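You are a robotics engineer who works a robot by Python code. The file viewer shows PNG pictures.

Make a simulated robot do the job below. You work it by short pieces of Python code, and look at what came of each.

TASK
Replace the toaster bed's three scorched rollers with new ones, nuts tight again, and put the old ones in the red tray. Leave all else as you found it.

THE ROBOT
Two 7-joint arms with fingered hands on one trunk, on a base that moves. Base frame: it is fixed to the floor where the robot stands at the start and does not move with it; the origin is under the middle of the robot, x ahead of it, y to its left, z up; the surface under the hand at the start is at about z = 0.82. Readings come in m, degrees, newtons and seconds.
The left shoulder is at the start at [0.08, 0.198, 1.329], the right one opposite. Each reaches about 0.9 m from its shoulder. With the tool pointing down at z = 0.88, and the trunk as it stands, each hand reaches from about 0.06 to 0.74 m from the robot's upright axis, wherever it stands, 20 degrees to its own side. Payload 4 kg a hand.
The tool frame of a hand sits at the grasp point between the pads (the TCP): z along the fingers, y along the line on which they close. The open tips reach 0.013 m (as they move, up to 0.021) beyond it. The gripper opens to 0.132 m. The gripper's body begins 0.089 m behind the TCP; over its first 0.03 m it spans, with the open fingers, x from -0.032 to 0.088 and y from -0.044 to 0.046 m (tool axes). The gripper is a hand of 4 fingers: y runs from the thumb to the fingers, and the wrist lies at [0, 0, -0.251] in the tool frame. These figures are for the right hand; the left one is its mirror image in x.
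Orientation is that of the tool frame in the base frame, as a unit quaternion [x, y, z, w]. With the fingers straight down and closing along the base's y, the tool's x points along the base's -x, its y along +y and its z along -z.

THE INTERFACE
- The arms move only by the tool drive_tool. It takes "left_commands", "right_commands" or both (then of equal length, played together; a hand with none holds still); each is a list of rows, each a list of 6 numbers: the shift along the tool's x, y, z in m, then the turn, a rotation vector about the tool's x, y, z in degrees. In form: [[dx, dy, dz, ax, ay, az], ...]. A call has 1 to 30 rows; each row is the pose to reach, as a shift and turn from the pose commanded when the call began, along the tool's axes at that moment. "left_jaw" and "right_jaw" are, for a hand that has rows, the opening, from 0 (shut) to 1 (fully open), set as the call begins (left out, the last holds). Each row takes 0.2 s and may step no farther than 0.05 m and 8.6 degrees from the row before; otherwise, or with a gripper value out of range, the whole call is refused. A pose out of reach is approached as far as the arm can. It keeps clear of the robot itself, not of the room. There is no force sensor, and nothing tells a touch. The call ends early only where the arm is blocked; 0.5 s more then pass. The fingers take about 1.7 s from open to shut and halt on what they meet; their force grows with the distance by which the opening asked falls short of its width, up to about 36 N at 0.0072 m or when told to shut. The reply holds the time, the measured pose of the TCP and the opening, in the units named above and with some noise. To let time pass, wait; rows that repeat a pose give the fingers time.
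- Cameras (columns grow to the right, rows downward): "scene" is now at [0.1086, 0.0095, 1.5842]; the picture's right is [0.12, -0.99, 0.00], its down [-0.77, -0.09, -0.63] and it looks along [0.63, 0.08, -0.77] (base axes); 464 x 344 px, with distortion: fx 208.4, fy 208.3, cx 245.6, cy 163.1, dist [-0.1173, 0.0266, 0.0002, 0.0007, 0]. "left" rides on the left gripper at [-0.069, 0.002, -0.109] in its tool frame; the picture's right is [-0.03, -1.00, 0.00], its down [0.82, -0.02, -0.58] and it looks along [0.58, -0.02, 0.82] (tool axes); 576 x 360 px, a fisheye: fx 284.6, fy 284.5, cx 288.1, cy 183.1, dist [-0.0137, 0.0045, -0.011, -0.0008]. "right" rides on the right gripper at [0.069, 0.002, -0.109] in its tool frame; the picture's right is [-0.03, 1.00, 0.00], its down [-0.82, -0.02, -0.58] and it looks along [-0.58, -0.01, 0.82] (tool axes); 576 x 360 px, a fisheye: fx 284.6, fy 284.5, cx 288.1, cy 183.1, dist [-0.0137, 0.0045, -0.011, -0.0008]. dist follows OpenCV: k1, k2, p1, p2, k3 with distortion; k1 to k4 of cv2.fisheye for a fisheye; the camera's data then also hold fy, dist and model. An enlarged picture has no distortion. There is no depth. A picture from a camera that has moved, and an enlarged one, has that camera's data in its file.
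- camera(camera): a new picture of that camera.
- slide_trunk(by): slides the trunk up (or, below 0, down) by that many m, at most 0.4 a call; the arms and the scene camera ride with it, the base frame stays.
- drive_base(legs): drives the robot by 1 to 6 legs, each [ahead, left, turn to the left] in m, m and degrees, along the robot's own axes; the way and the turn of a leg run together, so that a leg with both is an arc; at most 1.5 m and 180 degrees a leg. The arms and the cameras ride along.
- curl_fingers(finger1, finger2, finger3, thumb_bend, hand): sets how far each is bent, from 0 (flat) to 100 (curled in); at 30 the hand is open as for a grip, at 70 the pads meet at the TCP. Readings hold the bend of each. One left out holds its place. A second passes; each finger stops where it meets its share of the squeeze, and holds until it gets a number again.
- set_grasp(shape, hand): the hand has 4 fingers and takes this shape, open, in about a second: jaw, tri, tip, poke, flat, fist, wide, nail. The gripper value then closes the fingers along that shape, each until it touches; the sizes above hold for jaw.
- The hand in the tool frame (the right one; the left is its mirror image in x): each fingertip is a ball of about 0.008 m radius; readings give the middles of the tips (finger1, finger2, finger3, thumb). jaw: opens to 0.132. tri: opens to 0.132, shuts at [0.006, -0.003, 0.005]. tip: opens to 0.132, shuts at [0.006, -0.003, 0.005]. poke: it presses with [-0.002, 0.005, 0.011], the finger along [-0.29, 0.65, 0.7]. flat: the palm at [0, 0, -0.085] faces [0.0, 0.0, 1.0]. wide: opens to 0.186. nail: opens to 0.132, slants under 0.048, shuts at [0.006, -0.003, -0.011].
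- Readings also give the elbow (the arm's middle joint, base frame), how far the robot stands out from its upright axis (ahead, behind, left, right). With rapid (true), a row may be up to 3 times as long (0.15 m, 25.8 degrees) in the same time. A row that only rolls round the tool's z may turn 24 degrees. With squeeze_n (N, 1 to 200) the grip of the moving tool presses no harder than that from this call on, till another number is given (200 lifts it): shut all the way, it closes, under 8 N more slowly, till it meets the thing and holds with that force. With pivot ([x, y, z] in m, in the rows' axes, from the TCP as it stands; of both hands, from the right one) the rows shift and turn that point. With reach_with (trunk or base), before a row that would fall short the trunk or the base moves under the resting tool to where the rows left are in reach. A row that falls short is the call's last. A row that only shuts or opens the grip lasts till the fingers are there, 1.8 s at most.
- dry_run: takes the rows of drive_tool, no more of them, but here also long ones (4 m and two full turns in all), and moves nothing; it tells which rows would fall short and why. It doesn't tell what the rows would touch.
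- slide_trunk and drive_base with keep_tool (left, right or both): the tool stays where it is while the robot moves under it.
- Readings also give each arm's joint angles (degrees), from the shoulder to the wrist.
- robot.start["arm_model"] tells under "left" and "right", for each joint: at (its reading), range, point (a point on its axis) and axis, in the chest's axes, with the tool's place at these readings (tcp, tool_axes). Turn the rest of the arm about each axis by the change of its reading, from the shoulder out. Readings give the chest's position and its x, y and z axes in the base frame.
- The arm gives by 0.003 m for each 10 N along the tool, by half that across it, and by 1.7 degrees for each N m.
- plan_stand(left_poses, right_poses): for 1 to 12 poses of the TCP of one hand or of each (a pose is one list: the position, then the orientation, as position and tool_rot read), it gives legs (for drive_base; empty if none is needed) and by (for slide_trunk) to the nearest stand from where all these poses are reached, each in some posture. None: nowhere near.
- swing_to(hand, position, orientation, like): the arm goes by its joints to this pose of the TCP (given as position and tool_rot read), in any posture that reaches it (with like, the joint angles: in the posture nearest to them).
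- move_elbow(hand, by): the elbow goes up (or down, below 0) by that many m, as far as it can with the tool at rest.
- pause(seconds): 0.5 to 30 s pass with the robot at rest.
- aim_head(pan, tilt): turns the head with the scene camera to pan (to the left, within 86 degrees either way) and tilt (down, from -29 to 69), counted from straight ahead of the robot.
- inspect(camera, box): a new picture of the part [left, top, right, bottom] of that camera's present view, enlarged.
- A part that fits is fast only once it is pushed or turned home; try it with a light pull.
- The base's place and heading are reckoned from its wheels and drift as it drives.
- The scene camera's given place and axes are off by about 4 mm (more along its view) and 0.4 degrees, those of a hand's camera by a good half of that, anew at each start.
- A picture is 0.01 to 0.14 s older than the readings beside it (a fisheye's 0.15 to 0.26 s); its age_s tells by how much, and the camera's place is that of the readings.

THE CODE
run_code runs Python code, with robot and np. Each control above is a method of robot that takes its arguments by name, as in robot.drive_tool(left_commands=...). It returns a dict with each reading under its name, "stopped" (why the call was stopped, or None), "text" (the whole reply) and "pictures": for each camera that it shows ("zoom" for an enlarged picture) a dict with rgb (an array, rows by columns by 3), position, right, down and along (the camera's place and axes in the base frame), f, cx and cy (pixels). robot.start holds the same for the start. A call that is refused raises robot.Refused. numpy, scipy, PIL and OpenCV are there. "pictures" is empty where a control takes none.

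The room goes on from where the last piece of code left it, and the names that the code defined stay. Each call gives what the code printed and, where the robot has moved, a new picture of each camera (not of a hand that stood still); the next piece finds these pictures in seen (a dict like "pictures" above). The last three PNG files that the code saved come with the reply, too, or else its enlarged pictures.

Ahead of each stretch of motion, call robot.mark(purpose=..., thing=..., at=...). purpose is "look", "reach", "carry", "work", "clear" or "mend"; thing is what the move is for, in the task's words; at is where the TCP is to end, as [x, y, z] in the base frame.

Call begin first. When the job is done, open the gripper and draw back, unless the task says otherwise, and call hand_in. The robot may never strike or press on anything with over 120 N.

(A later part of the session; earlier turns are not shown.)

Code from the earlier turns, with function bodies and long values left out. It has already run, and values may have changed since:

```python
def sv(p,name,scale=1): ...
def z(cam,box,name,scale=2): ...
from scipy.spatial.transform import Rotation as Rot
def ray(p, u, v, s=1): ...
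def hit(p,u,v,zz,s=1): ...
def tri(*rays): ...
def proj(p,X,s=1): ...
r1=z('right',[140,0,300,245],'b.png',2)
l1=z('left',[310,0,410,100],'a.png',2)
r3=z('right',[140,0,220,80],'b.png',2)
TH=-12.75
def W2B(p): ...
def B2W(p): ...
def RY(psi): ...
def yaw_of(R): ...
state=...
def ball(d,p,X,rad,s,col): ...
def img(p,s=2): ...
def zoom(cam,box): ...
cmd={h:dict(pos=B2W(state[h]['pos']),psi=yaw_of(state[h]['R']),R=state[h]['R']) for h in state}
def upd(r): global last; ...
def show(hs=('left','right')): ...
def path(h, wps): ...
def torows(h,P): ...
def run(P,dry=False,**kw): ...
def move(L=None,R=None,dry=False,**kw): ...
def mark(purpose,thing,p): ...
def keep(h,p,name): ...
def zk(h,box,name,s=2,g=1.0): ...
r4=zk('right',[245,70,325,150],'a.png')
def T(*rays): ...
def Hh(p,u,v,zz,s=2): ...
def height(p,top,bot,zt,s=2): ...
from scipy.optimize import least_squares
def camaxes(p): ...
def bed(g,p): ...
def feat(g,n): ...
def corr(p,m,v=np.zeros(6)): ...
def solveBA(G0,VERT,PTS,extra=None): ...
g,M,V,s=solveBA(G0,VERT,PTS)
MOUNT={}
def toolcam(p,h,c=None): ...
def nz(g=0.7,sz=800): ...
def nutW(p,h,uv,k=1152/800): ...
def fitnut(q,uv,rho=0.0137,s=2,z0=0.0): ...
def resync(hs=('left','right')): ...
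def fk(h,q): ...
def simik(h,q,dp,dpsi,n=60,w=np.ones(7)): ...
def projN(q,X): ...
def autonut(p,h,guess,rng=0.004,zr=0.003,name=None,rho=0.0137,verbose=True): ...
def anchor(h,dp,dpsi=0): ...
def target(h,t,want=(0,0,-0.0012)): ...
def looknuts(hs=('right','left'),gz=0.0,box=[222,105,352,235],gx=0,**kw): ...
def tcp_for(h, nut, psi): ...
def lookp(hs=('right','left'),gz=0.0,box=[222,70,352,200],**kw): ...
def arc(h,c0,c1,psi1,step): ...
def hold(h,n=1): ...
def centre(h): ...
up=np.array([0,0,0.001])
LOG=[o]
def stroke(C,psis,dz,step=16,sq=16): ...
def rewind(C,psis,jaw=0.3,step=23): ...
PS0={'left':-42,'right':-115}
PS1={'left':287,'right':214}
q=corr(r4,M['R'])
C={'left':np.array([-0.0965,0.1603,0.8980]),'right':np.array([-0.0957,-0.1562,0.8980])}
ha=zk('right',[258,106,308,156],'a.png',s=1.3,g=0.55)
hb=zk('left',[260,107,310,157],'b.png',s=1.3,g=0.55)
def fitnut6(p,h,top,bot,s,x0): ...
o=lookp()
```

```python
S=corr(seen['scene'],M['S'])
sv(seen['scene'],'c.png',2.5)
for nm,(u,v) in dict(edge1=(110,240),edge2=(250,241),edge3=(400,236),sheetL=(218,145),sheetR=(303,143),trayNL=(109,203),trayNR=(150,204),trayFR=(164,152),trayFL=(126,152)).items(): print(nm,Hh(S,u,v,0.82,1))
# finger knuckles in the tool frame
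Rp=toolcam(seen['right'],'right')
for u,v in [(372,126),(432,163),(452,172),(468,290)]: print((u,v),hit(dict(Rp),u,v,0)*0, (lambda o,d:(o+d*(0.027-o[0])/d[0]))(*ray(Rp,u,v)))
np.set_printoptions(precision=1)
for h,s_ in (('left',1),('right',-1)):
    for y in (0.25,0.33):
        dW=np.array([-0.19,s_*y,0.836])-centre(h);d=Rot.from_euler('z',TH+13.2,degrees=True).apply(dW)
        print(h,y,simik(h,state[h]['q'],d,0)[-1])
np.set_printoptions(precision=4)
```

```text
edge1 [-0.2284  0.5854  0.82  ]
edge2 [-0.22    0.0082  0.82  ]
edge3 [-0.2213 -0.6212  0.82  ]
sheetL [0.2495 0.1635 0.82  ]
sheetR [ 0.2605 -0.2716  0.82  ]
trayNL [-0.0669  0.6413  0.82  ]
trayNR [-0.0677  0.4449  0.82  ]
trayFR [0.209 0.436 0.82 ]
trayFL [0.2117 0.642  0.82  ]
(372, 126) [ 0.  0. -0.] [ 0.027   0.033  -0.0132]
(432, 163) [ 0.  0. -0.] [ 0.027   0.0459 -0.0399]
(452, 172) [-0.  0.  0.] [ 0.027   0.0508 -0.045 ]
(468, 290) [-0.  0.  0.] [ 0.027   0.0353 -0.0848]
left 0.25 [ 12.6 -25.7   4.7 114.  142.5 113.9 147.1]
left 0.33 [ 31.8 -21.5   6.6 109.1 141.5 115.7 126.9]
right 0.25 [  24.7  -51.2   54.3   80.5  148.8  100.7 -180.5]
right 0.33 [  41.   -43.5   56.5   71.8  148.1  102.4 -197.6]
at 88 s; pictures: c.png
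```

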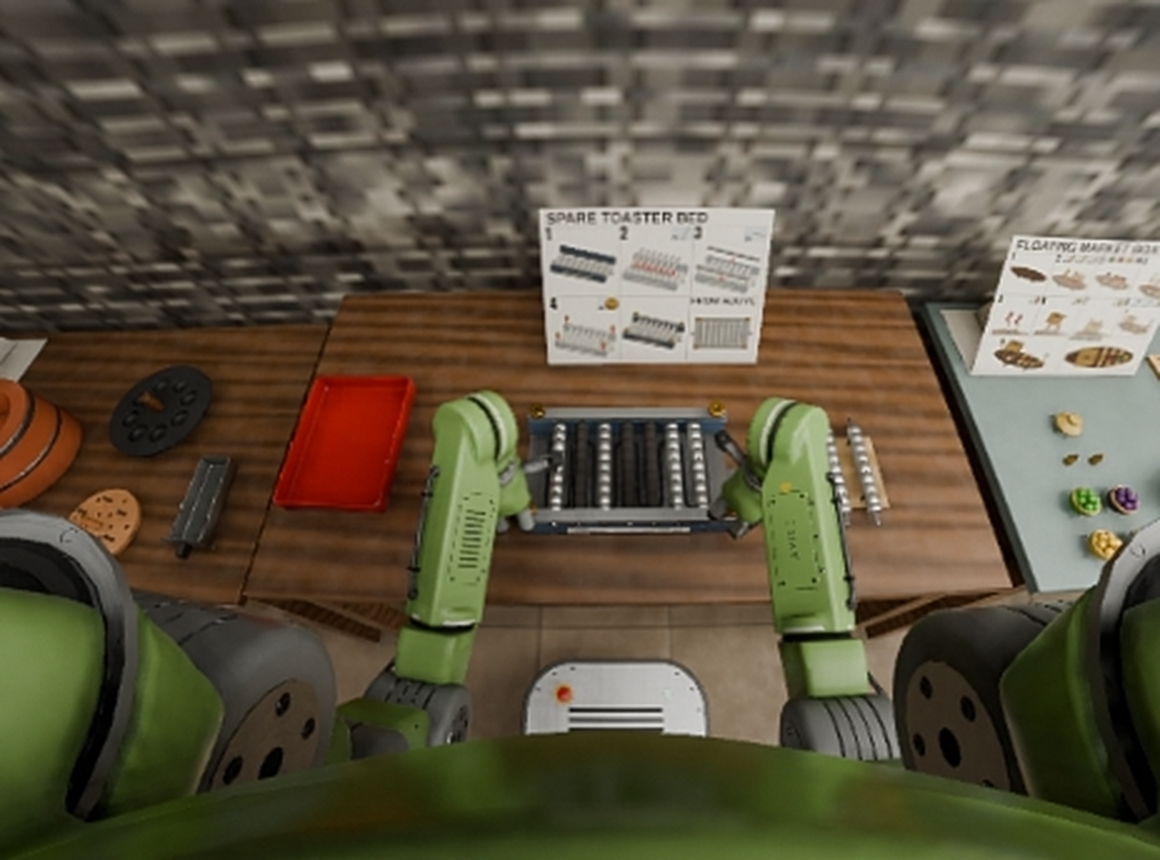

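```python
SPOT={'NL':([-0.09,0.27],197),'NR':([-0.15,-0.25],124),'FL':([0.09,0.27],197),'FR':([0.145,-0.25],124)}
def curve(h,pts,psi1,n=None,step=0.03,amax=8.3,turn=(0.0,1.0),pinch=True,ease=True):
    # smooth path of the pinch point (or TCP) through control points
    from scipy.interpolate import BSpline
    P=np.array([centre(h) if pinch else cmd[h]['pos']]+[np.array(p,float) for p in pts]);k=min(2,len(P)-1)
    t=np.r_[[0]*k,np.linspace(0,1,len(P)-k+1),[1]*k];D=BSpline(t,P,k)(np.linspace(0,1,400))
    L=np.r_[0,np.cumsum(np.linalg.norm(np.diff(D,axis=0),axis=1))];a0=cmd[h]['psi'];psi1=a0 if psi1 is None else psi1
    if n is None: n=int(np.ceil(max(L[-1]/step*(1.35 if ease else 1),abs(psi1-a0)/amax/(turn[1]-turn[0]),1)))
    out=[]
    for i in range(1,n+1):
        u=i/n;s=0.3*u+0.7*(3*u*u-2*u**3) if ease else u
        p=np.array([np.interp(s*L[-1],L,D[:,j]) for j in range(3)]);a=a0+(psi1-a0)*np.clip((u-turn[0])/(turn[1]-turn[0]),0,1)
        out.append((tcp_for(h,p,a) if pinch else p,a))
    return out
def P3(xy,z_): return np.array([xy[0],xy[1],z_])
PL=curve('left',[centre('left')+8*up,P3(SPOT['NL'][0],0.925),P3(SPOT['NL'][0],0.848)],197,n=13,turn=(0,0.85))
PR=curve('right',[centre('right')+8*up,P3(SPOT['NR'][0],0.925),P3(SPOT['NR'][0],0.849)],124,n=13,turn=(0,0.85))
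for p,a in PL: print(p,round(a))
run({'left':PL,'right':PR},dry=True)
mark('carry','near nuts',tcp_for('right',P3(SPOT['NR'][0],0.834),124))
run({'left':PL,'right':PR});show()
o=lookp();LOG.append(o)
s8=zk('scene',[180,150,320,235],'c.png')
```

```text
[-0.099   0.182   0.9207] 279
[-0.096   0.1912  0.9229] 271
[-0.0927  0.203   0.9241] 263
[-0.0894  0.2167  0.9248] 254
[-0.086   0.2316  0.925 ] 246
[-0.0828  0.247   0.9229] 238
[-0.0798  0.2607  0.9155] 230
[-0.0773  0.2701  0.9031] 222
[-0.0753  0.2746  0.8887] 214
[-0.0739  0.2757  0.8749] 206
[-0.0729  0.2748  0.8629] 197
[-0.0728  0.2752  0.8537] 197
[-0.0728  0.2753  0.848 ] 197
every row is in reach
left fingertips at the last pose, as now bent (base frame): [[0.723, 0.455, 0.844], [0.758, 0.47, 0.844], [0.757, 0.48, 0.844], [0.719, 0.491, 0.843]]
right fingertips at the last pose, as now bent (base frame): [[0.531, -0.029, 0.843], [0.532, 0.01, 0.844], [0.542, 0.014, 0.844], [0.566, -0.015, 0.844]]
STOPPED stopped in row 7 (right hand): the arm was blocked (arm near the robot's body); the commanded pose is now the measured one time_s: 90.4
left_position: [0.7158, 0.4321, 0.9248]
left_tool_rot: [0.883, 0.47, -0.002, 0.001]
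left_gripper_width: 0.016
left_shape: jaw
left_bend: [64.0, 71.0, 71.0, 62.0]
left_fingertips: [[-0.0186, 0.0184, 0.0034], [0.019, 0.0056, 0.0039], [0.0177, -0.0058, 0.0044], [-0.019, -0.0197, 0.0045]]
left_joint angles: [1.6, -17.9, 27.3, 100.5, 124.9, 141.9, 102.1]
left_elbow: [0.4199, 0.4943, 1.1045]
right_position: [0.5714, 0.0271, 0.9257]
right_tool_rot: [0.989, -0.145, 0.002, -0.001]
right_gripper_width: 0.0139
right_shape: tri
right_bend: [64.0, 72.0, 71.0, 63.0]
right_fingertips: [[0.0185, 0.0181, 0.0046], [-0.0182, 0.0027, 0.0056], [-0.0179, -0.0065, 0.0047], [0.0187, -0.0188, 0.0048]]
right_joint angles: [5.6, -40.9, 51.0, 93.4, 133.2, 130.0, -138.9]
right_elbow: [0.2788, 0.1255, 1.1415]
left joints allow a turn about the tool's z of: [290.0, -70.0]
right joints allow a turn about the tool's z of: [320.0, -40.0]
trunk travel left (down, up): [-0.836, 0.004]
robot x, y, heading: [0.2917, 0.3209, -13.2]
stands out: [0.452, 0.275, 0.275, 0.283]
chest position: [0.2896, 0.3215, 1.4255]
chest axes: [[0.9741, -0.2262, -0.0012], [0.2262, 0.9741, 0.0002], [0.0011, -0.0005, 1.0]]
head pan, tilt: [0.1, 58.0]
stopped in row 7 (right hand): the arm was blocked (arm near the robot's body); the commanded pose is now the measured one
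Traceback (most recent call last):
  File "code48", line 22, in <module>
    run({'left':PL,'right':PR});show()
    ~~~^^^^^^^^^^^^^^^^^^^^^^^^
  File "code12", line 46, in run
    if r['stopped']: print('STOPPED',r['stopped'],r['text']);raise RuntimeError('stopped')
                                                             ^^^^^^^^^^^^^^^^^^^^^^^^^^^^^
RuntimeError: stopped
at 90 s; pictures: scene, right, left
```

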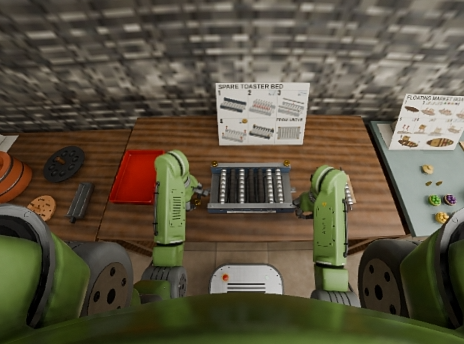

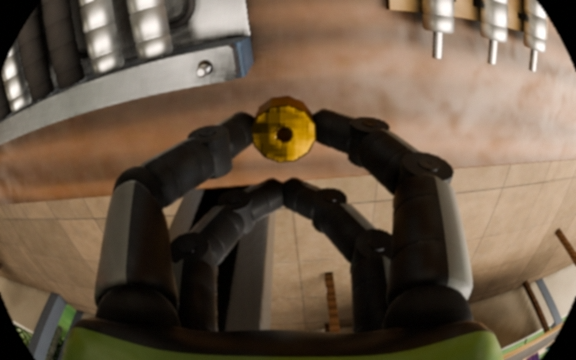

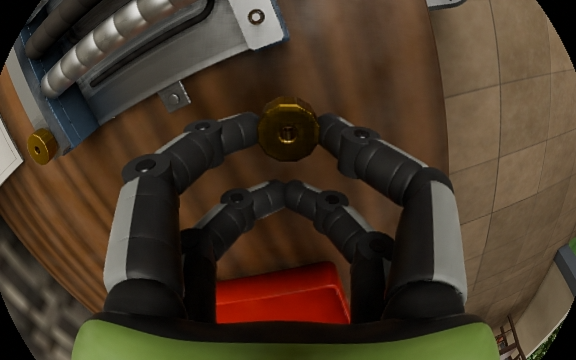

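```python
resync();show()
ra=zk('right',[170,25,260,115],'a.png',s=1.6)
lb=zk('left',[215,0,305,90],'b.png',s=1.6)
def wcam(p,h,use='tp'):
    m=MOUNT[h];R=p['tR'] if use=='tp' else p['cR'];pos=p[use];q=dict(p);q['position']=pos+R.apply(m['t']);q['right'],q['down'],q['along']=(R.as_matrix()@m['A']).T;return q
Rp=wcam(keep('right',seen['right'],''),'right')
for u,v in [(388,8),(437,58),(493,63),(533,70)]: print(Hh(Rp,u,v,0.826,1),Hh(Rp,u,v,0.84,1))
print([Hh(Rp,u,v,0.819,1) for u,v in [(60,203),(200,190),(350,175),(520,160)]])
s8=zk('scene',[185,150,325,225],'c.png')
```

```text
t 90.4 stopped stopped in row 7 (right hand): the arm was blocked (arm near the robot's body); the commanded pose is now the measured one trunk [-0.836, 0.004]
left pos [-0.0874  0.229   0.9248] err mm [0. 0. 0.] yaw -111.2 (cmd -111.2) tilt [-0.1  -0.24] w 0.016 q [1.6, -17.9, 27.3, 100.5, 124.9, 141.9, 102.1] bend [64.0, 71.0, 71.0, 62.0]
   tips [[-0.0186, 0.0184, 0.0034], [0.019, 0.0056, 0.0039], [0.0177, -0.0058, 0.0044], [-0.019, -0.0197, 0.0045]]
right pos [-0.1388 -0.1979  0.9257] err mm [0. 0. 0.] yaw 176.1 (cmd 176.1) tilt [0.22 0.13] w 0.0139 q [5.6, -40.9, 51.0, 93.4, 133.2, 130.0, -138.9] bend [64.0, 72.0, 71.0, 63.0]
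   tips [[0.0185, 0.0181, 0.0046], [-0.0182, 0.0027, 0.0056], [-0.0179, -0.0065, 0.0047], [0.0187, -0.0188, 0.0048]]
[-0.0703 -0.2769  0.826 ] [-0.0703 -0.2721  0.84  ]
[-0.1075 -0.3188  0.826 ] [-0.105  -0.3112  0.84  ]
[-0.1065 -0.3787  0.826 ] [-0.1041 -0.3671  0.84  ]
[-0.1061 -0.4364  0.826 ] [-0.1037 -0.4209  0.84  ]
[array([-0.2248,  0.1067,  0.819 ]), array([-0.2209, -0.1051,  0.819 ]), array([-0.2168, -0.2486,  0.819 ]), array([-0.2129, -0.4569,  0.819 ])]
at 90 s; pictures: a.png, b.png, c.png
```

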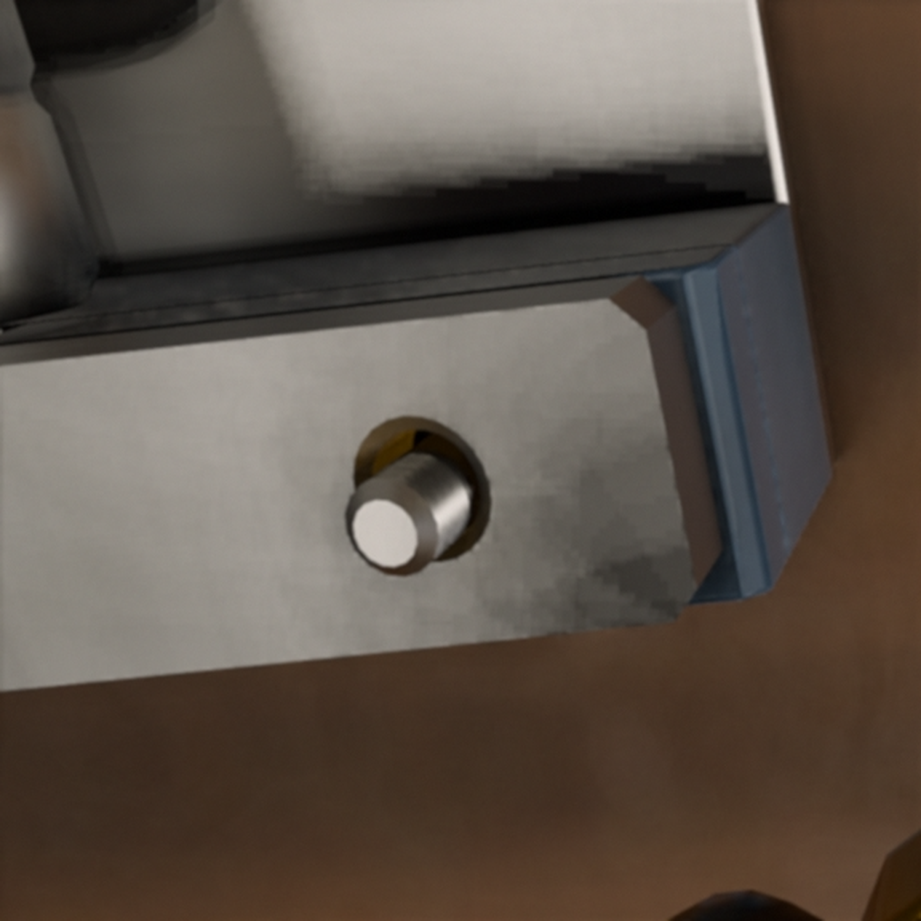

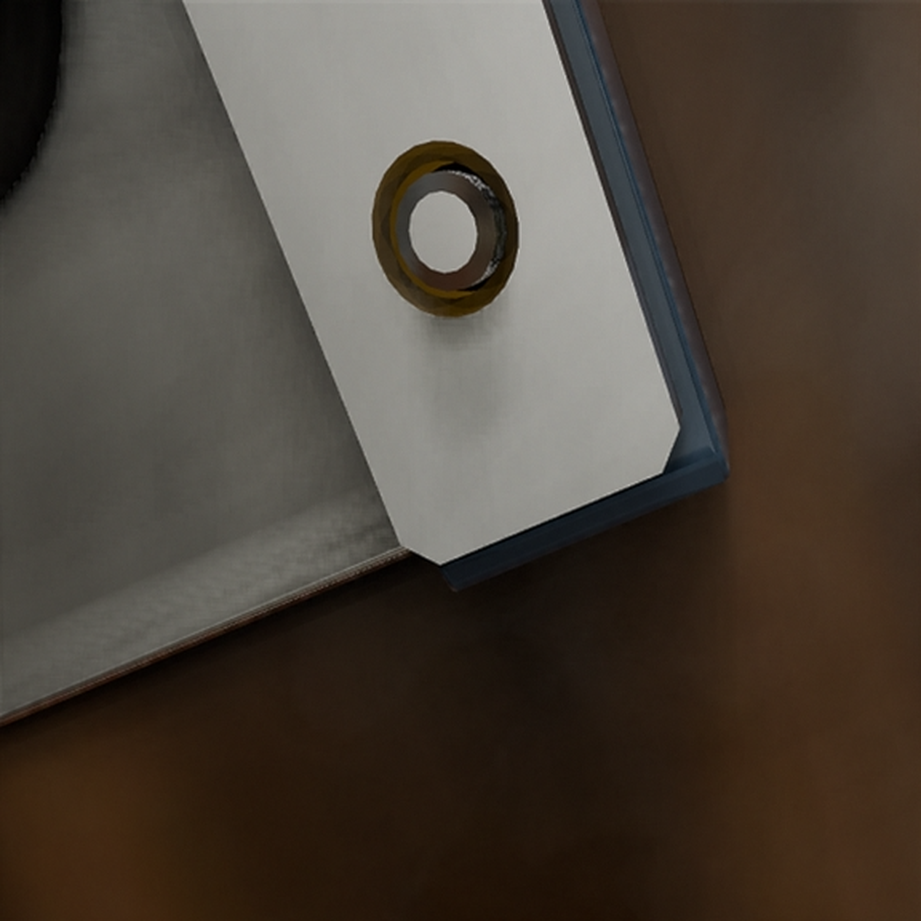

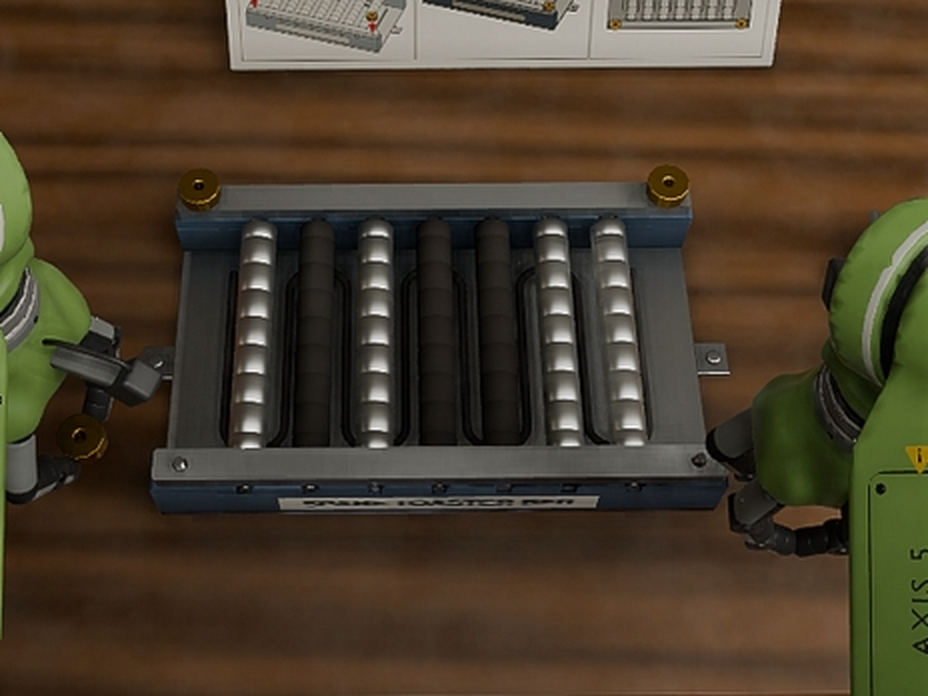

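```python
cmd['left']['psi']+=360
SPOT={'NL':([-0.08,0.27],197),'NR':([-0.06,-0.245],90),'FL':([0.06,0.27],197),'FR':([0.06,-0.245],90)}
PL=curve('left',[P3(SPOT['NL'][0],0.925),P3(SPOT['NL'][0],0.848)],197,n=15,turn=(0,0.75))
PR=curve('right',[P3([-0.075,-0.215],0.927),P3(SPOT['NR'][0],0.925),P3(SPOT['NR'][0],0.89),P3(SPOT['NR'][0],0.849)],90,n=15,turn=(0,0.72))
for p,a in PR: print(p,round(a))
mark('carry','near nuts',tcp_for('right',P3(SPOT['NR'][0],0.834),90))
run({'left':PL,'right':PR});show()
o=lookp();LOG.append(o)
s8=zk('scene',[185,150,325,225],'c.png')
```

```text
[-0.1344 -0.1969  0.9258] 168
[-0.1274 -0.1968  0.926 ] 160
[-0.1182 -0.1978  0.9262] 152
[-0.1074 -0.1999  0.9263] 144
[-0.0954 -0.2036  0.9264] 136
[-0.0835 -0.2096  0.9263] 128
[-0.0742 -0.2191  0.9252] 120
[-0.0676 -0.2269  0.9168] 112
[-0.0645 -0.2276  0.9038] 104
[-0.062  -0.2271  0.8911] 96
[-0.06   -0.227   0.8793] 90
[-0.06   -0.227   0.8689] 90
[-0.06   -0.227   0.8601] 90
[-0.06   -0.227   0.8533] 90
[-0.06  -0.227  0.849] 90
t 93.9 stopped None trunk [-0.836, 0.004]
left pos [-0.063   0.2746  0.8481] err mm [-0.2 -0.7  0.1] yaw -163.0 (cmd 197.0) tilt [ 0.17 -0.19] w 0.0161 q [9.3, -11.8, 21.4, 86.7, 140.3, 118.3, 58.0] bend [64.0, 71.0, 71.0, 62.0]
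   tips [[-0.0186, 0.0184, 0.0034], [0.019, 0.0056, 0.0039], [0.0177, -0.0058, 0.0044], [-0.019, -0.0197, 0.0045]]
right pos [-0.0589 -0.2265  0.8507] err mm [1.1 0.5 1.7] yaw 90.2 (cmd 90.0) tilt [0. 0.] w 0.0139 q [9.0, -13.1, 26.8, 82.0, 140.6, 117.6, -48.9] bend [64.0, 72.0, 71.0, 63.0]
   tips [[0.0185, 0.0181, 0.0046], [-0.0182, 0.0027, 0.0056], [-0.0179, -0.0065, 0.0047], [0.0187, -0.0188, 0.0048]]
right nut in tool mm [17.4 -0.5 -0.8] phase tool 10.5 W 19.7 score 0.478 W(read) [-0.0583 -0.2439  0.8515] W(cmd) [-0.0595 -0.2444  0.8498]
left nut in tool mm [-18.9  -1.1  -3.6] phase tool 12.9 W 4.1 score 0.552 W(read) [-0.0814  0.2702  0.8517] W(cmd) [-0.0812  0.2708  0.8516]
at 94 s; pictures: scene, right, left, a.png, b.png, c.png
```

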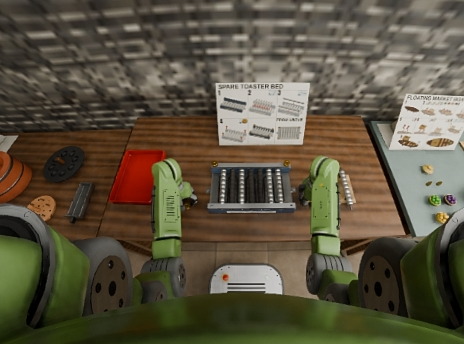

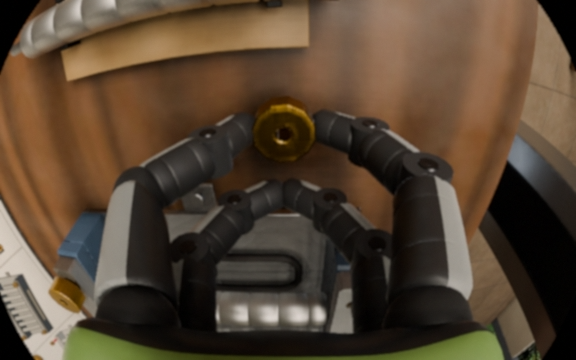

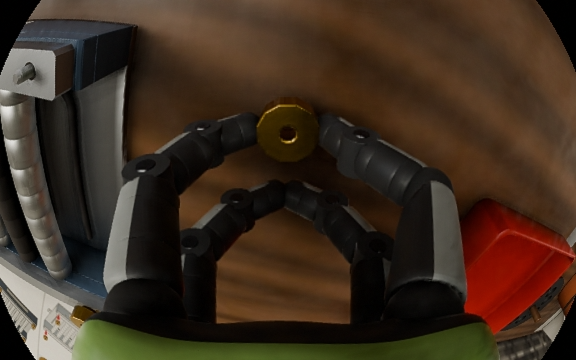

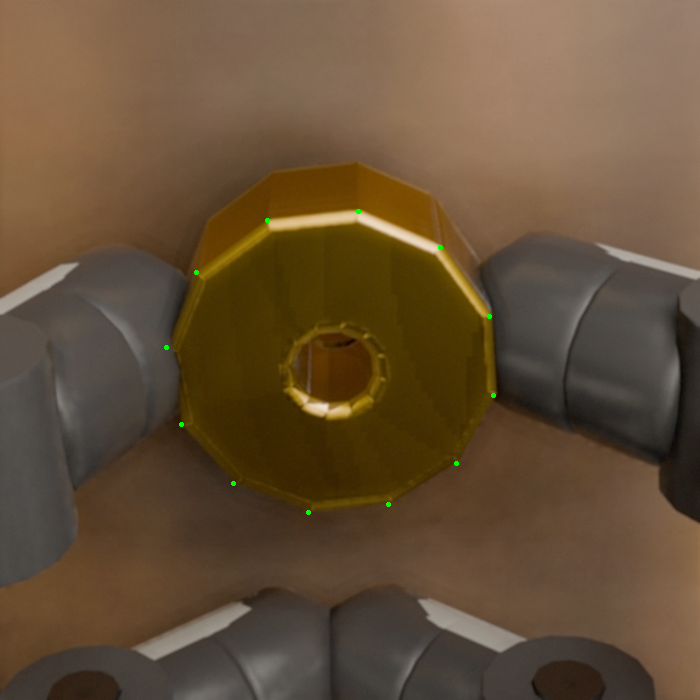

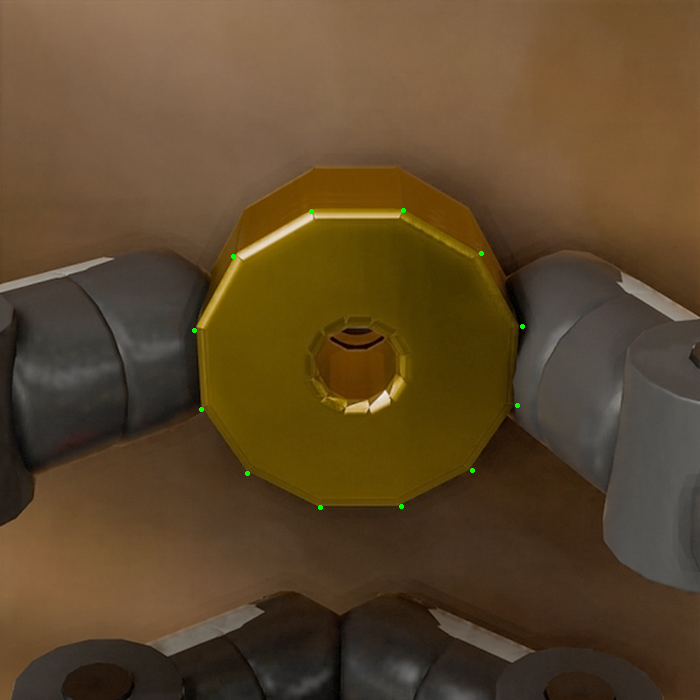

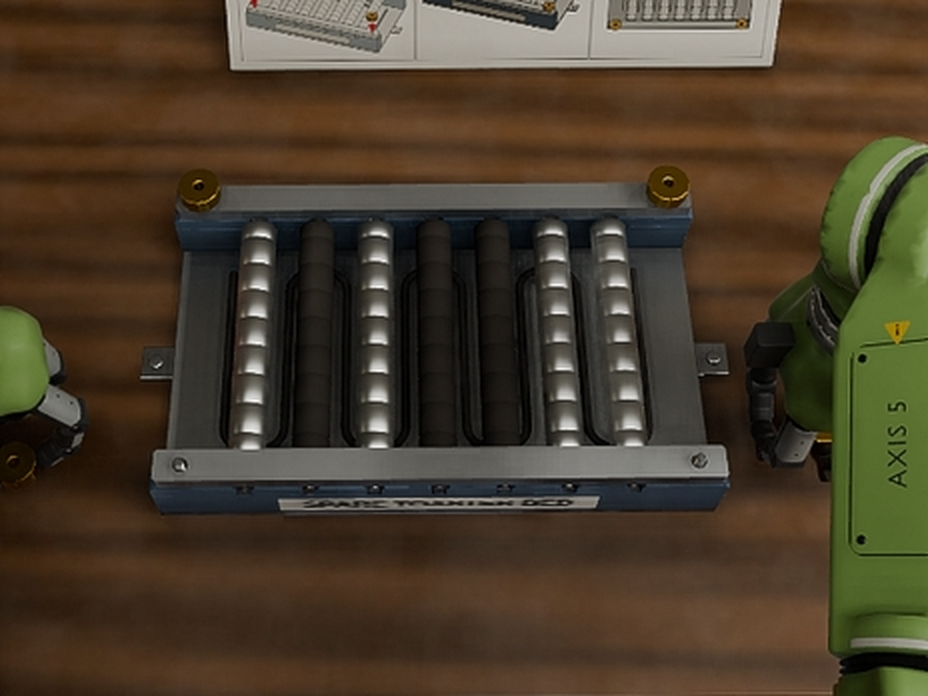

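```python
lc=zk('left',[10,15,145,125],'a.png',s=2,g=0.6)
rc=zk('right',[35,250,105,320],'b.png',s=1.5,g=0.7)
```

```text
at 94 s; pictures: a.png, b.png
```

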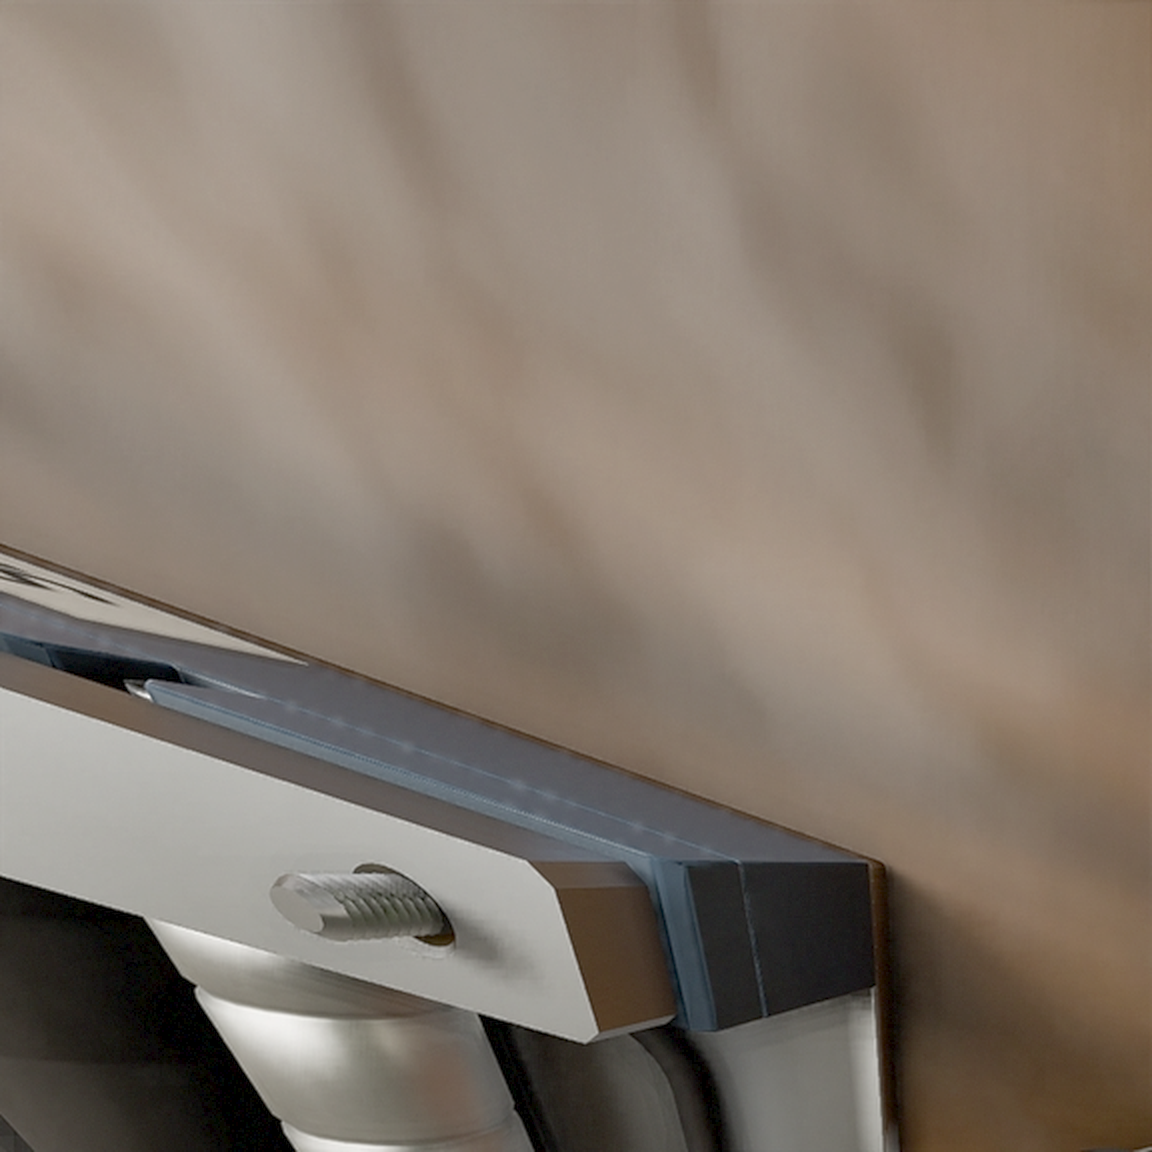

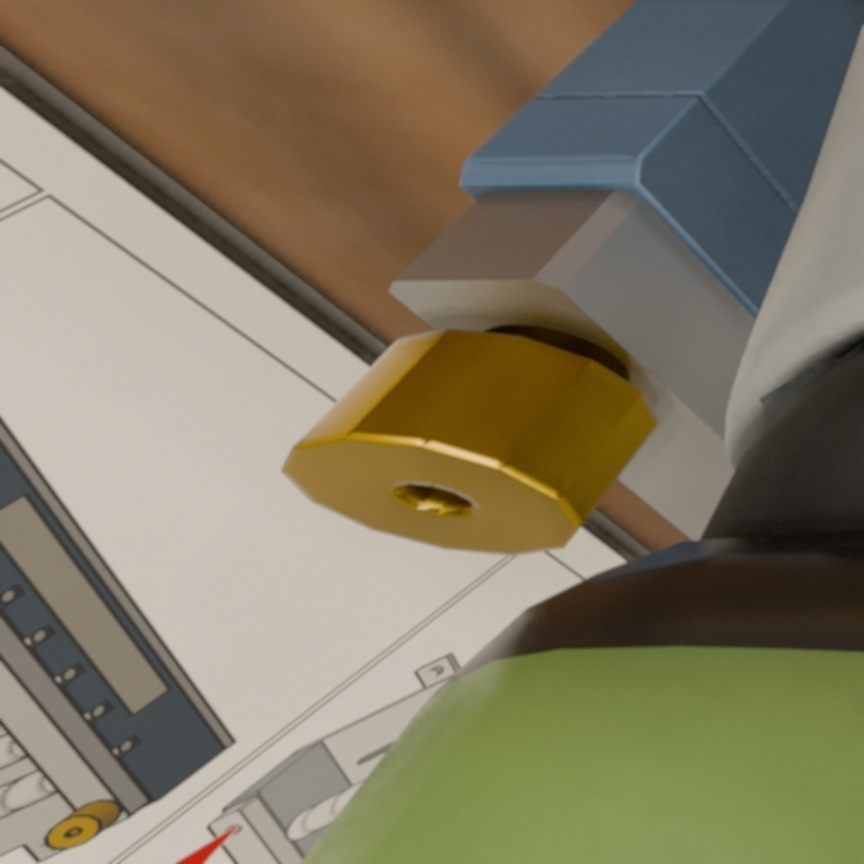

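```python
def vert(q,uv,xy,s=2):
    X,e=tri(ray(q,*uv,s),(W2B([xy[0],xy[1],0]),np.array([0,0,1.])));return round(X[2],4),round(2000*e[0],1)
qL=wcam(lc,'left');qb=wcam(lb,'left');qa=wcam(ra,'right');qc=wcam(rc,'right')
print('stud top',T(ray(qL,297,904,2),ray(qb,443,232,1.6)))
print('hole',T(ray(qL,405,905,2),ray(qb,445,229,1.6)))
print('bar corner',T(ray(qL,526,861,2),ray(qb,680,428,1.6)),T(ray(qL,555,889,2),ray(qb,663,473,1.6)),T(ray(qL,596,1039,2),ray(qb,441,565,1.6)))
print('wall corner',T(ray(qL,688,864,2),ray(qb,725,472,1.6)))
Xc=T(ray(qL,688,864,2),ray(qb,725,472,1.6))[0]
for uv in [(688,864),(738,861),(868,863),(885,863)]: print(uv,vert(qL,uv,Xc[:2]))
Xb=T(ray(qL,555,889,2),ray(qb,663,473,1.6))[0];print('bar bottom',vert(qL,(646,884),Xb[:2]))
print('FR nut',T(ray(qc,434,498,1.5),ray(wcam(r1,'right'),615,1061,2)))
print('NR stud', Hh(qa,384,533,0.889,1.6),Hh(qa,423,489,0.880,1.6))
```

```text
stud top (array([-0.096 ,  0.1619,  0.8882]), array([0.3, 0.3]))
hole (array([-0.0952,  0.1617,  0.8793]), array([0.2, 0.2]))
bar corner (array([-0.1048,  0.1767,  0.88  ]), array([0.6, 0.6])) (array([-0.1029,  0.1787,  0.88  ]), array([0.6, 0.6])) (array([-0.0871,  0.1788,  0.8808]), array([0.8, 0.8]))
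wall corner (array([-0.1062,  0.1815,  0.8653]), array([0.6, 0.6]))
(688, 864) (np.float64(0.8654), np.float64(0.6))
(738, 861) (np.float64(0.8567), np.float64(0.3))
(868, 863) (np.float64(0.8257), np.float64(0.5))
(885, 863) (np.float64(0.8201), np.float64(0.5))
bar bottom (np.float64(0.8687), np.float64(0.4))
FR nut (array([ 0.0925, -0.1566,  0.8963]), array([0.8, 0.8]))
NR stud [-0.0971 -0.1566  0.889 ] [-0.0963 -0.1569  0.88  ]
at 94 s; pictures: none, as the robot has not moved
```

```python
pl=cmd['left']['pos'].copy();pr=cmd['right']['pos'].copy();pl[2]=0.8325;pr[2]=0.8332
move(L=[(pl+5*up,None,0.006),(pl,None,0.003)],R=[(pr+5*up,None,0.006),(pr,None,0.003)]);show()
o=lookp()
mark('clear','near nuts',pr+20*up)
move(L=[(None,None)],R=[(None,None)],left_jaw=0.3,right_jaw=0.3);show()
o=lookp();NUTS={'NL':o['left'],'NR':o['right']}
def simpath(h,P):
    q=np.array(state[h]['q'],float);p0=cmd[h]['pos'];a0=cmd[h]['psi'];out=[]
    for p,a in P:
        d=Rot.from_euler('z',TH+13.2,degrees=True).apply(p-p0);q=simik(h,q,d,a-a0,n=2)[-1];out.append(q);p0,a0=p,a
    return np.array(out)
FAR={'left':np.array([0.0925,0.1606,0.922]),'right':np.array([0.0928,-0.1564,0.922])}
PP={}
for h,ps in (('left',-38),('right',-115)):
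    c=centre(h);PP[h]=curve(h,[c+60*up,P3(c,0.93),P3(FAR[h],0.935),FAR[h]],ps,n=16,turn=(0.2,1))
    print(np.round(simpath(h,PP[h])[3::4],0))
```

```text
t 95.2 stopped None trunk [-0.836, 0.004]
left pos [-0.0616  0.2743  0.8348] err mm [ 1.2 -1.   2.3] yaw -163.0 (cmd 197.0) tilt [ 0.06 -0.22] w 0.0161 q [9.2, -10.3, 19.4, 84.7, 142.3, 114.6, 60.2] bend [64.0, 71.0, 71.0, 63.0]
   tips [[-0.0175, 0.0182, 0.0046], [0.019, 0.0056, 0.0039], [0.0177, -0.0058, 0.0044], [-0.0182, -0.019, 0.0056]]
right pos [-0.0605 -0.2263  0.835 ] err mm [-0.5  0.7  1.8] yaw 90.0 (cmd 90.0) tilt [ 0.09 -0.07] w 0.0138 q [8.9, -12.0, 24.5, 80.5, 142.7, 113.5, -46.7] bend [64.0, 72.0, 71.0, 63.0]
   tips [[0.0185, 0.0181, 0.0046], [-0.0182, 0.0027, 0.0056], [-0.0179, -0.0065, 0.0047], [0.0191, -0.0187, 0.0052]]
right nut in tool mm [17.5 -0.5 -1.1] phase tool 10.4 W 19.6 score 0.507 W(read) [-0.06   -0.2438  0.8361] W(cmd) [-0.0595 -0.2445  0.8343]
left nut in tool mm [-18.6  -0.9  -3.9] phase tool 15.0 W 2.0 score 0.610 W(read) [-0.0797  0.2697  0.8387] W(cmd) [-0.0809  0.2707  0.8364]
t 96.9 stopped None trunk [-0.836, 0.004]
left pos [-0.0611  0.2739  0.8351] err mm [ 1.6 -1.4  2.6] yaw -162.9 (cmd 197.0) tilt [ 0.2 -0.3] w 0.0443 q [9.3, -10.2, 19.4, 84.6, 142.4, 114.7, 60.1] bend [56.0, 58.0, 58.0, 56.0]
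   tips [[-0.0179, 0.0311, 0.0046], [0.0174, 0.0278, 0.0053], [0.0176, -0.028, 0.0053], [-0.0192, -0.0307, 0.0053]]
right pos [-0.0608 -0.2257  0.835 ] err mm [-0.8  1.3  1.8] yaw 90.0 (cmd 90.0) tilt [0. 0.] w 0.0428 q [8.9, -12.0, 24.6, 80.4, 142.4, 113.9, -46.8] bend [54.0, 58.0, 58.0, 57.0]
   tips [[0.0177, 0.0337, 0.005], [-0.0178, 0.0266, 0.0051], [-0.0181, -0.0269, 0.0042], [0.0178, -0.0303, 0.0051]]
right nut in tool mm [17.9 -2.6 -1.2] phase tool 10.8 W 19.2 score 0.503 W(read) [-0.0582 -0.2435  0.8362] W(cmd) [-0.0574 -0.2449  0.8344]
left nut in tool mm [-17.5  -1.3  -1.2] phase tool 15.2 W 1.9 score 0.601 W(read) [-0.0783  0.27    0.8362] W(cmd) [-0.0799  0.2714  0.8337]
[[   8.  -14.   28.   88.  134.  128.   39.]
 [  -0.  -13.   42.   77.  130.  135.  -31.]
 [  -6.   -3.   46.   59.  135.  127.  -94.]
 [  -6.    6.   46.   42.  141.  116. -161.]]
[[  9. -14.  30.  85. 135. 126. -41.]
 [  6.  -2.  27.  83. 127. 139.  17.]
 [  2.  16.  13.  76. 130. 134.  88.]
 [ -0.  24.   5.  74. 134. 129. 158.]]
at 97 s; pictures: scene, right, left, a.png, b.png
```

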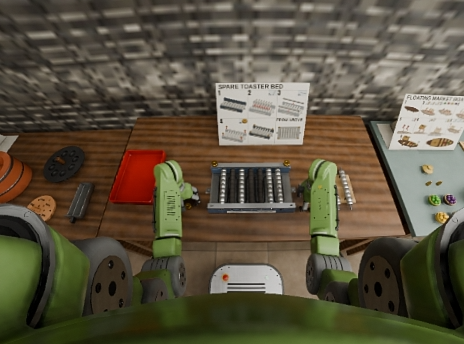

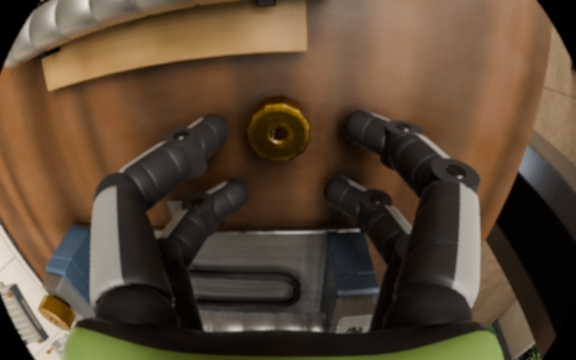

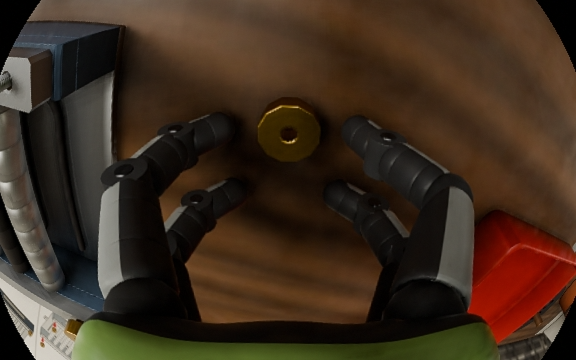

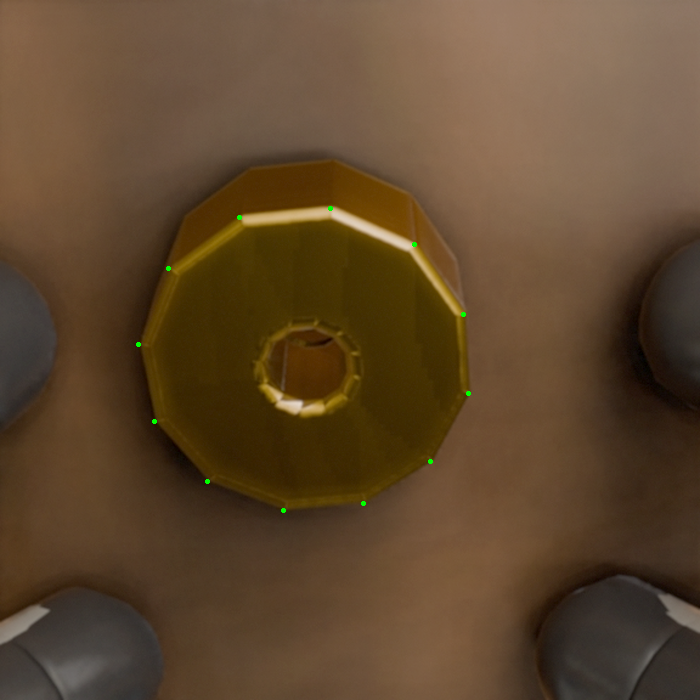

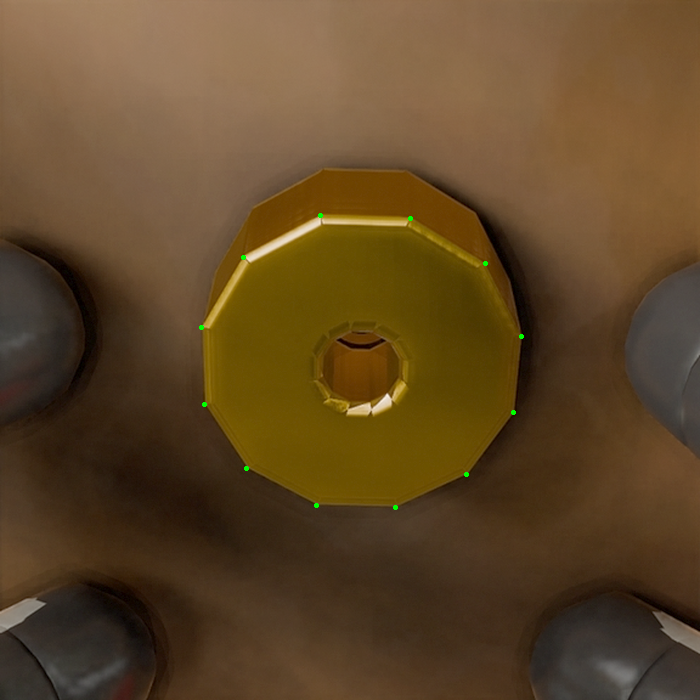

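```python
for h,ps in (('left',-40),('right',-115)):
    c=centre(h);PP[h]=curve(h,[c+60*up,P3(c,0.93),P3(FAR[h],0.935),FAR[h]],ps,n=18,turn=(0.25,1))
mark('reach','far nuts',tcp_for('right',P3(FAR['right'],0.896),-115))
run(PP,rapid=True);show()
o=lookp(gz=0.026,box=[222,50,352,180],rng=0.005)
```

```text
t 101.0 stopped None trunk [-0.836, 0.004]
left pos [0.0806 0.1737 0.9229] err mm [1.8 1.5 0.9] yaw -40.2 (cmd -40.0) tilt [ 0.03 -0.36] w 0.0398 q [-5.5, 5.1, 46.7, 43.4, 141.4, 116.5, -163.3] bend [58.0, 58.0, 58.0, 58.0]
   tips [[-0.0181, 0.0271, 0.0055], [0.0176, 0.027, 0.0056], [0.0176, -0.028, 0.0053], [-0.019, -0.0283, 0.0051]]
right pos [ 0.085  -0.1729  0.9208] err mm [-0.2 -0.2 -1.2] yaw -115.3 (cmd -115.0) tilt [-0.02 -0.16] w 0.0395 q [-0.2, 22.7, 5.8, 74.4, 133.7, 128.9, 158.8] bend [58.0, 58.0, 58.0, 58.0]
   tips [[0.0177, 0.0277, 0.0051], [-0.0178, 0.0266, 0.0051], [-0.018, -0.0281, 0.0044], [0.0189, -0.028, 0.0051]]
right nut in tool mm [18.7  0.8 23.7] phase tool 5.7 W 29.0 score 0.673 W(read) [ 0.0937 -0.1564  0.897 ] W(cmd) [ 0.0938 -0.1561  0.8983]
left nut in tool mm [-17.2  -2.2  25.6] phase tool 20.9 W 28.8 score 0.552 W(read) [0.0923 0.1607 0.8974] W(cmd) [0.0905 0.1594 0.8964]
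at 101 s; pictures: scene, right, left, a.png, b.png
```

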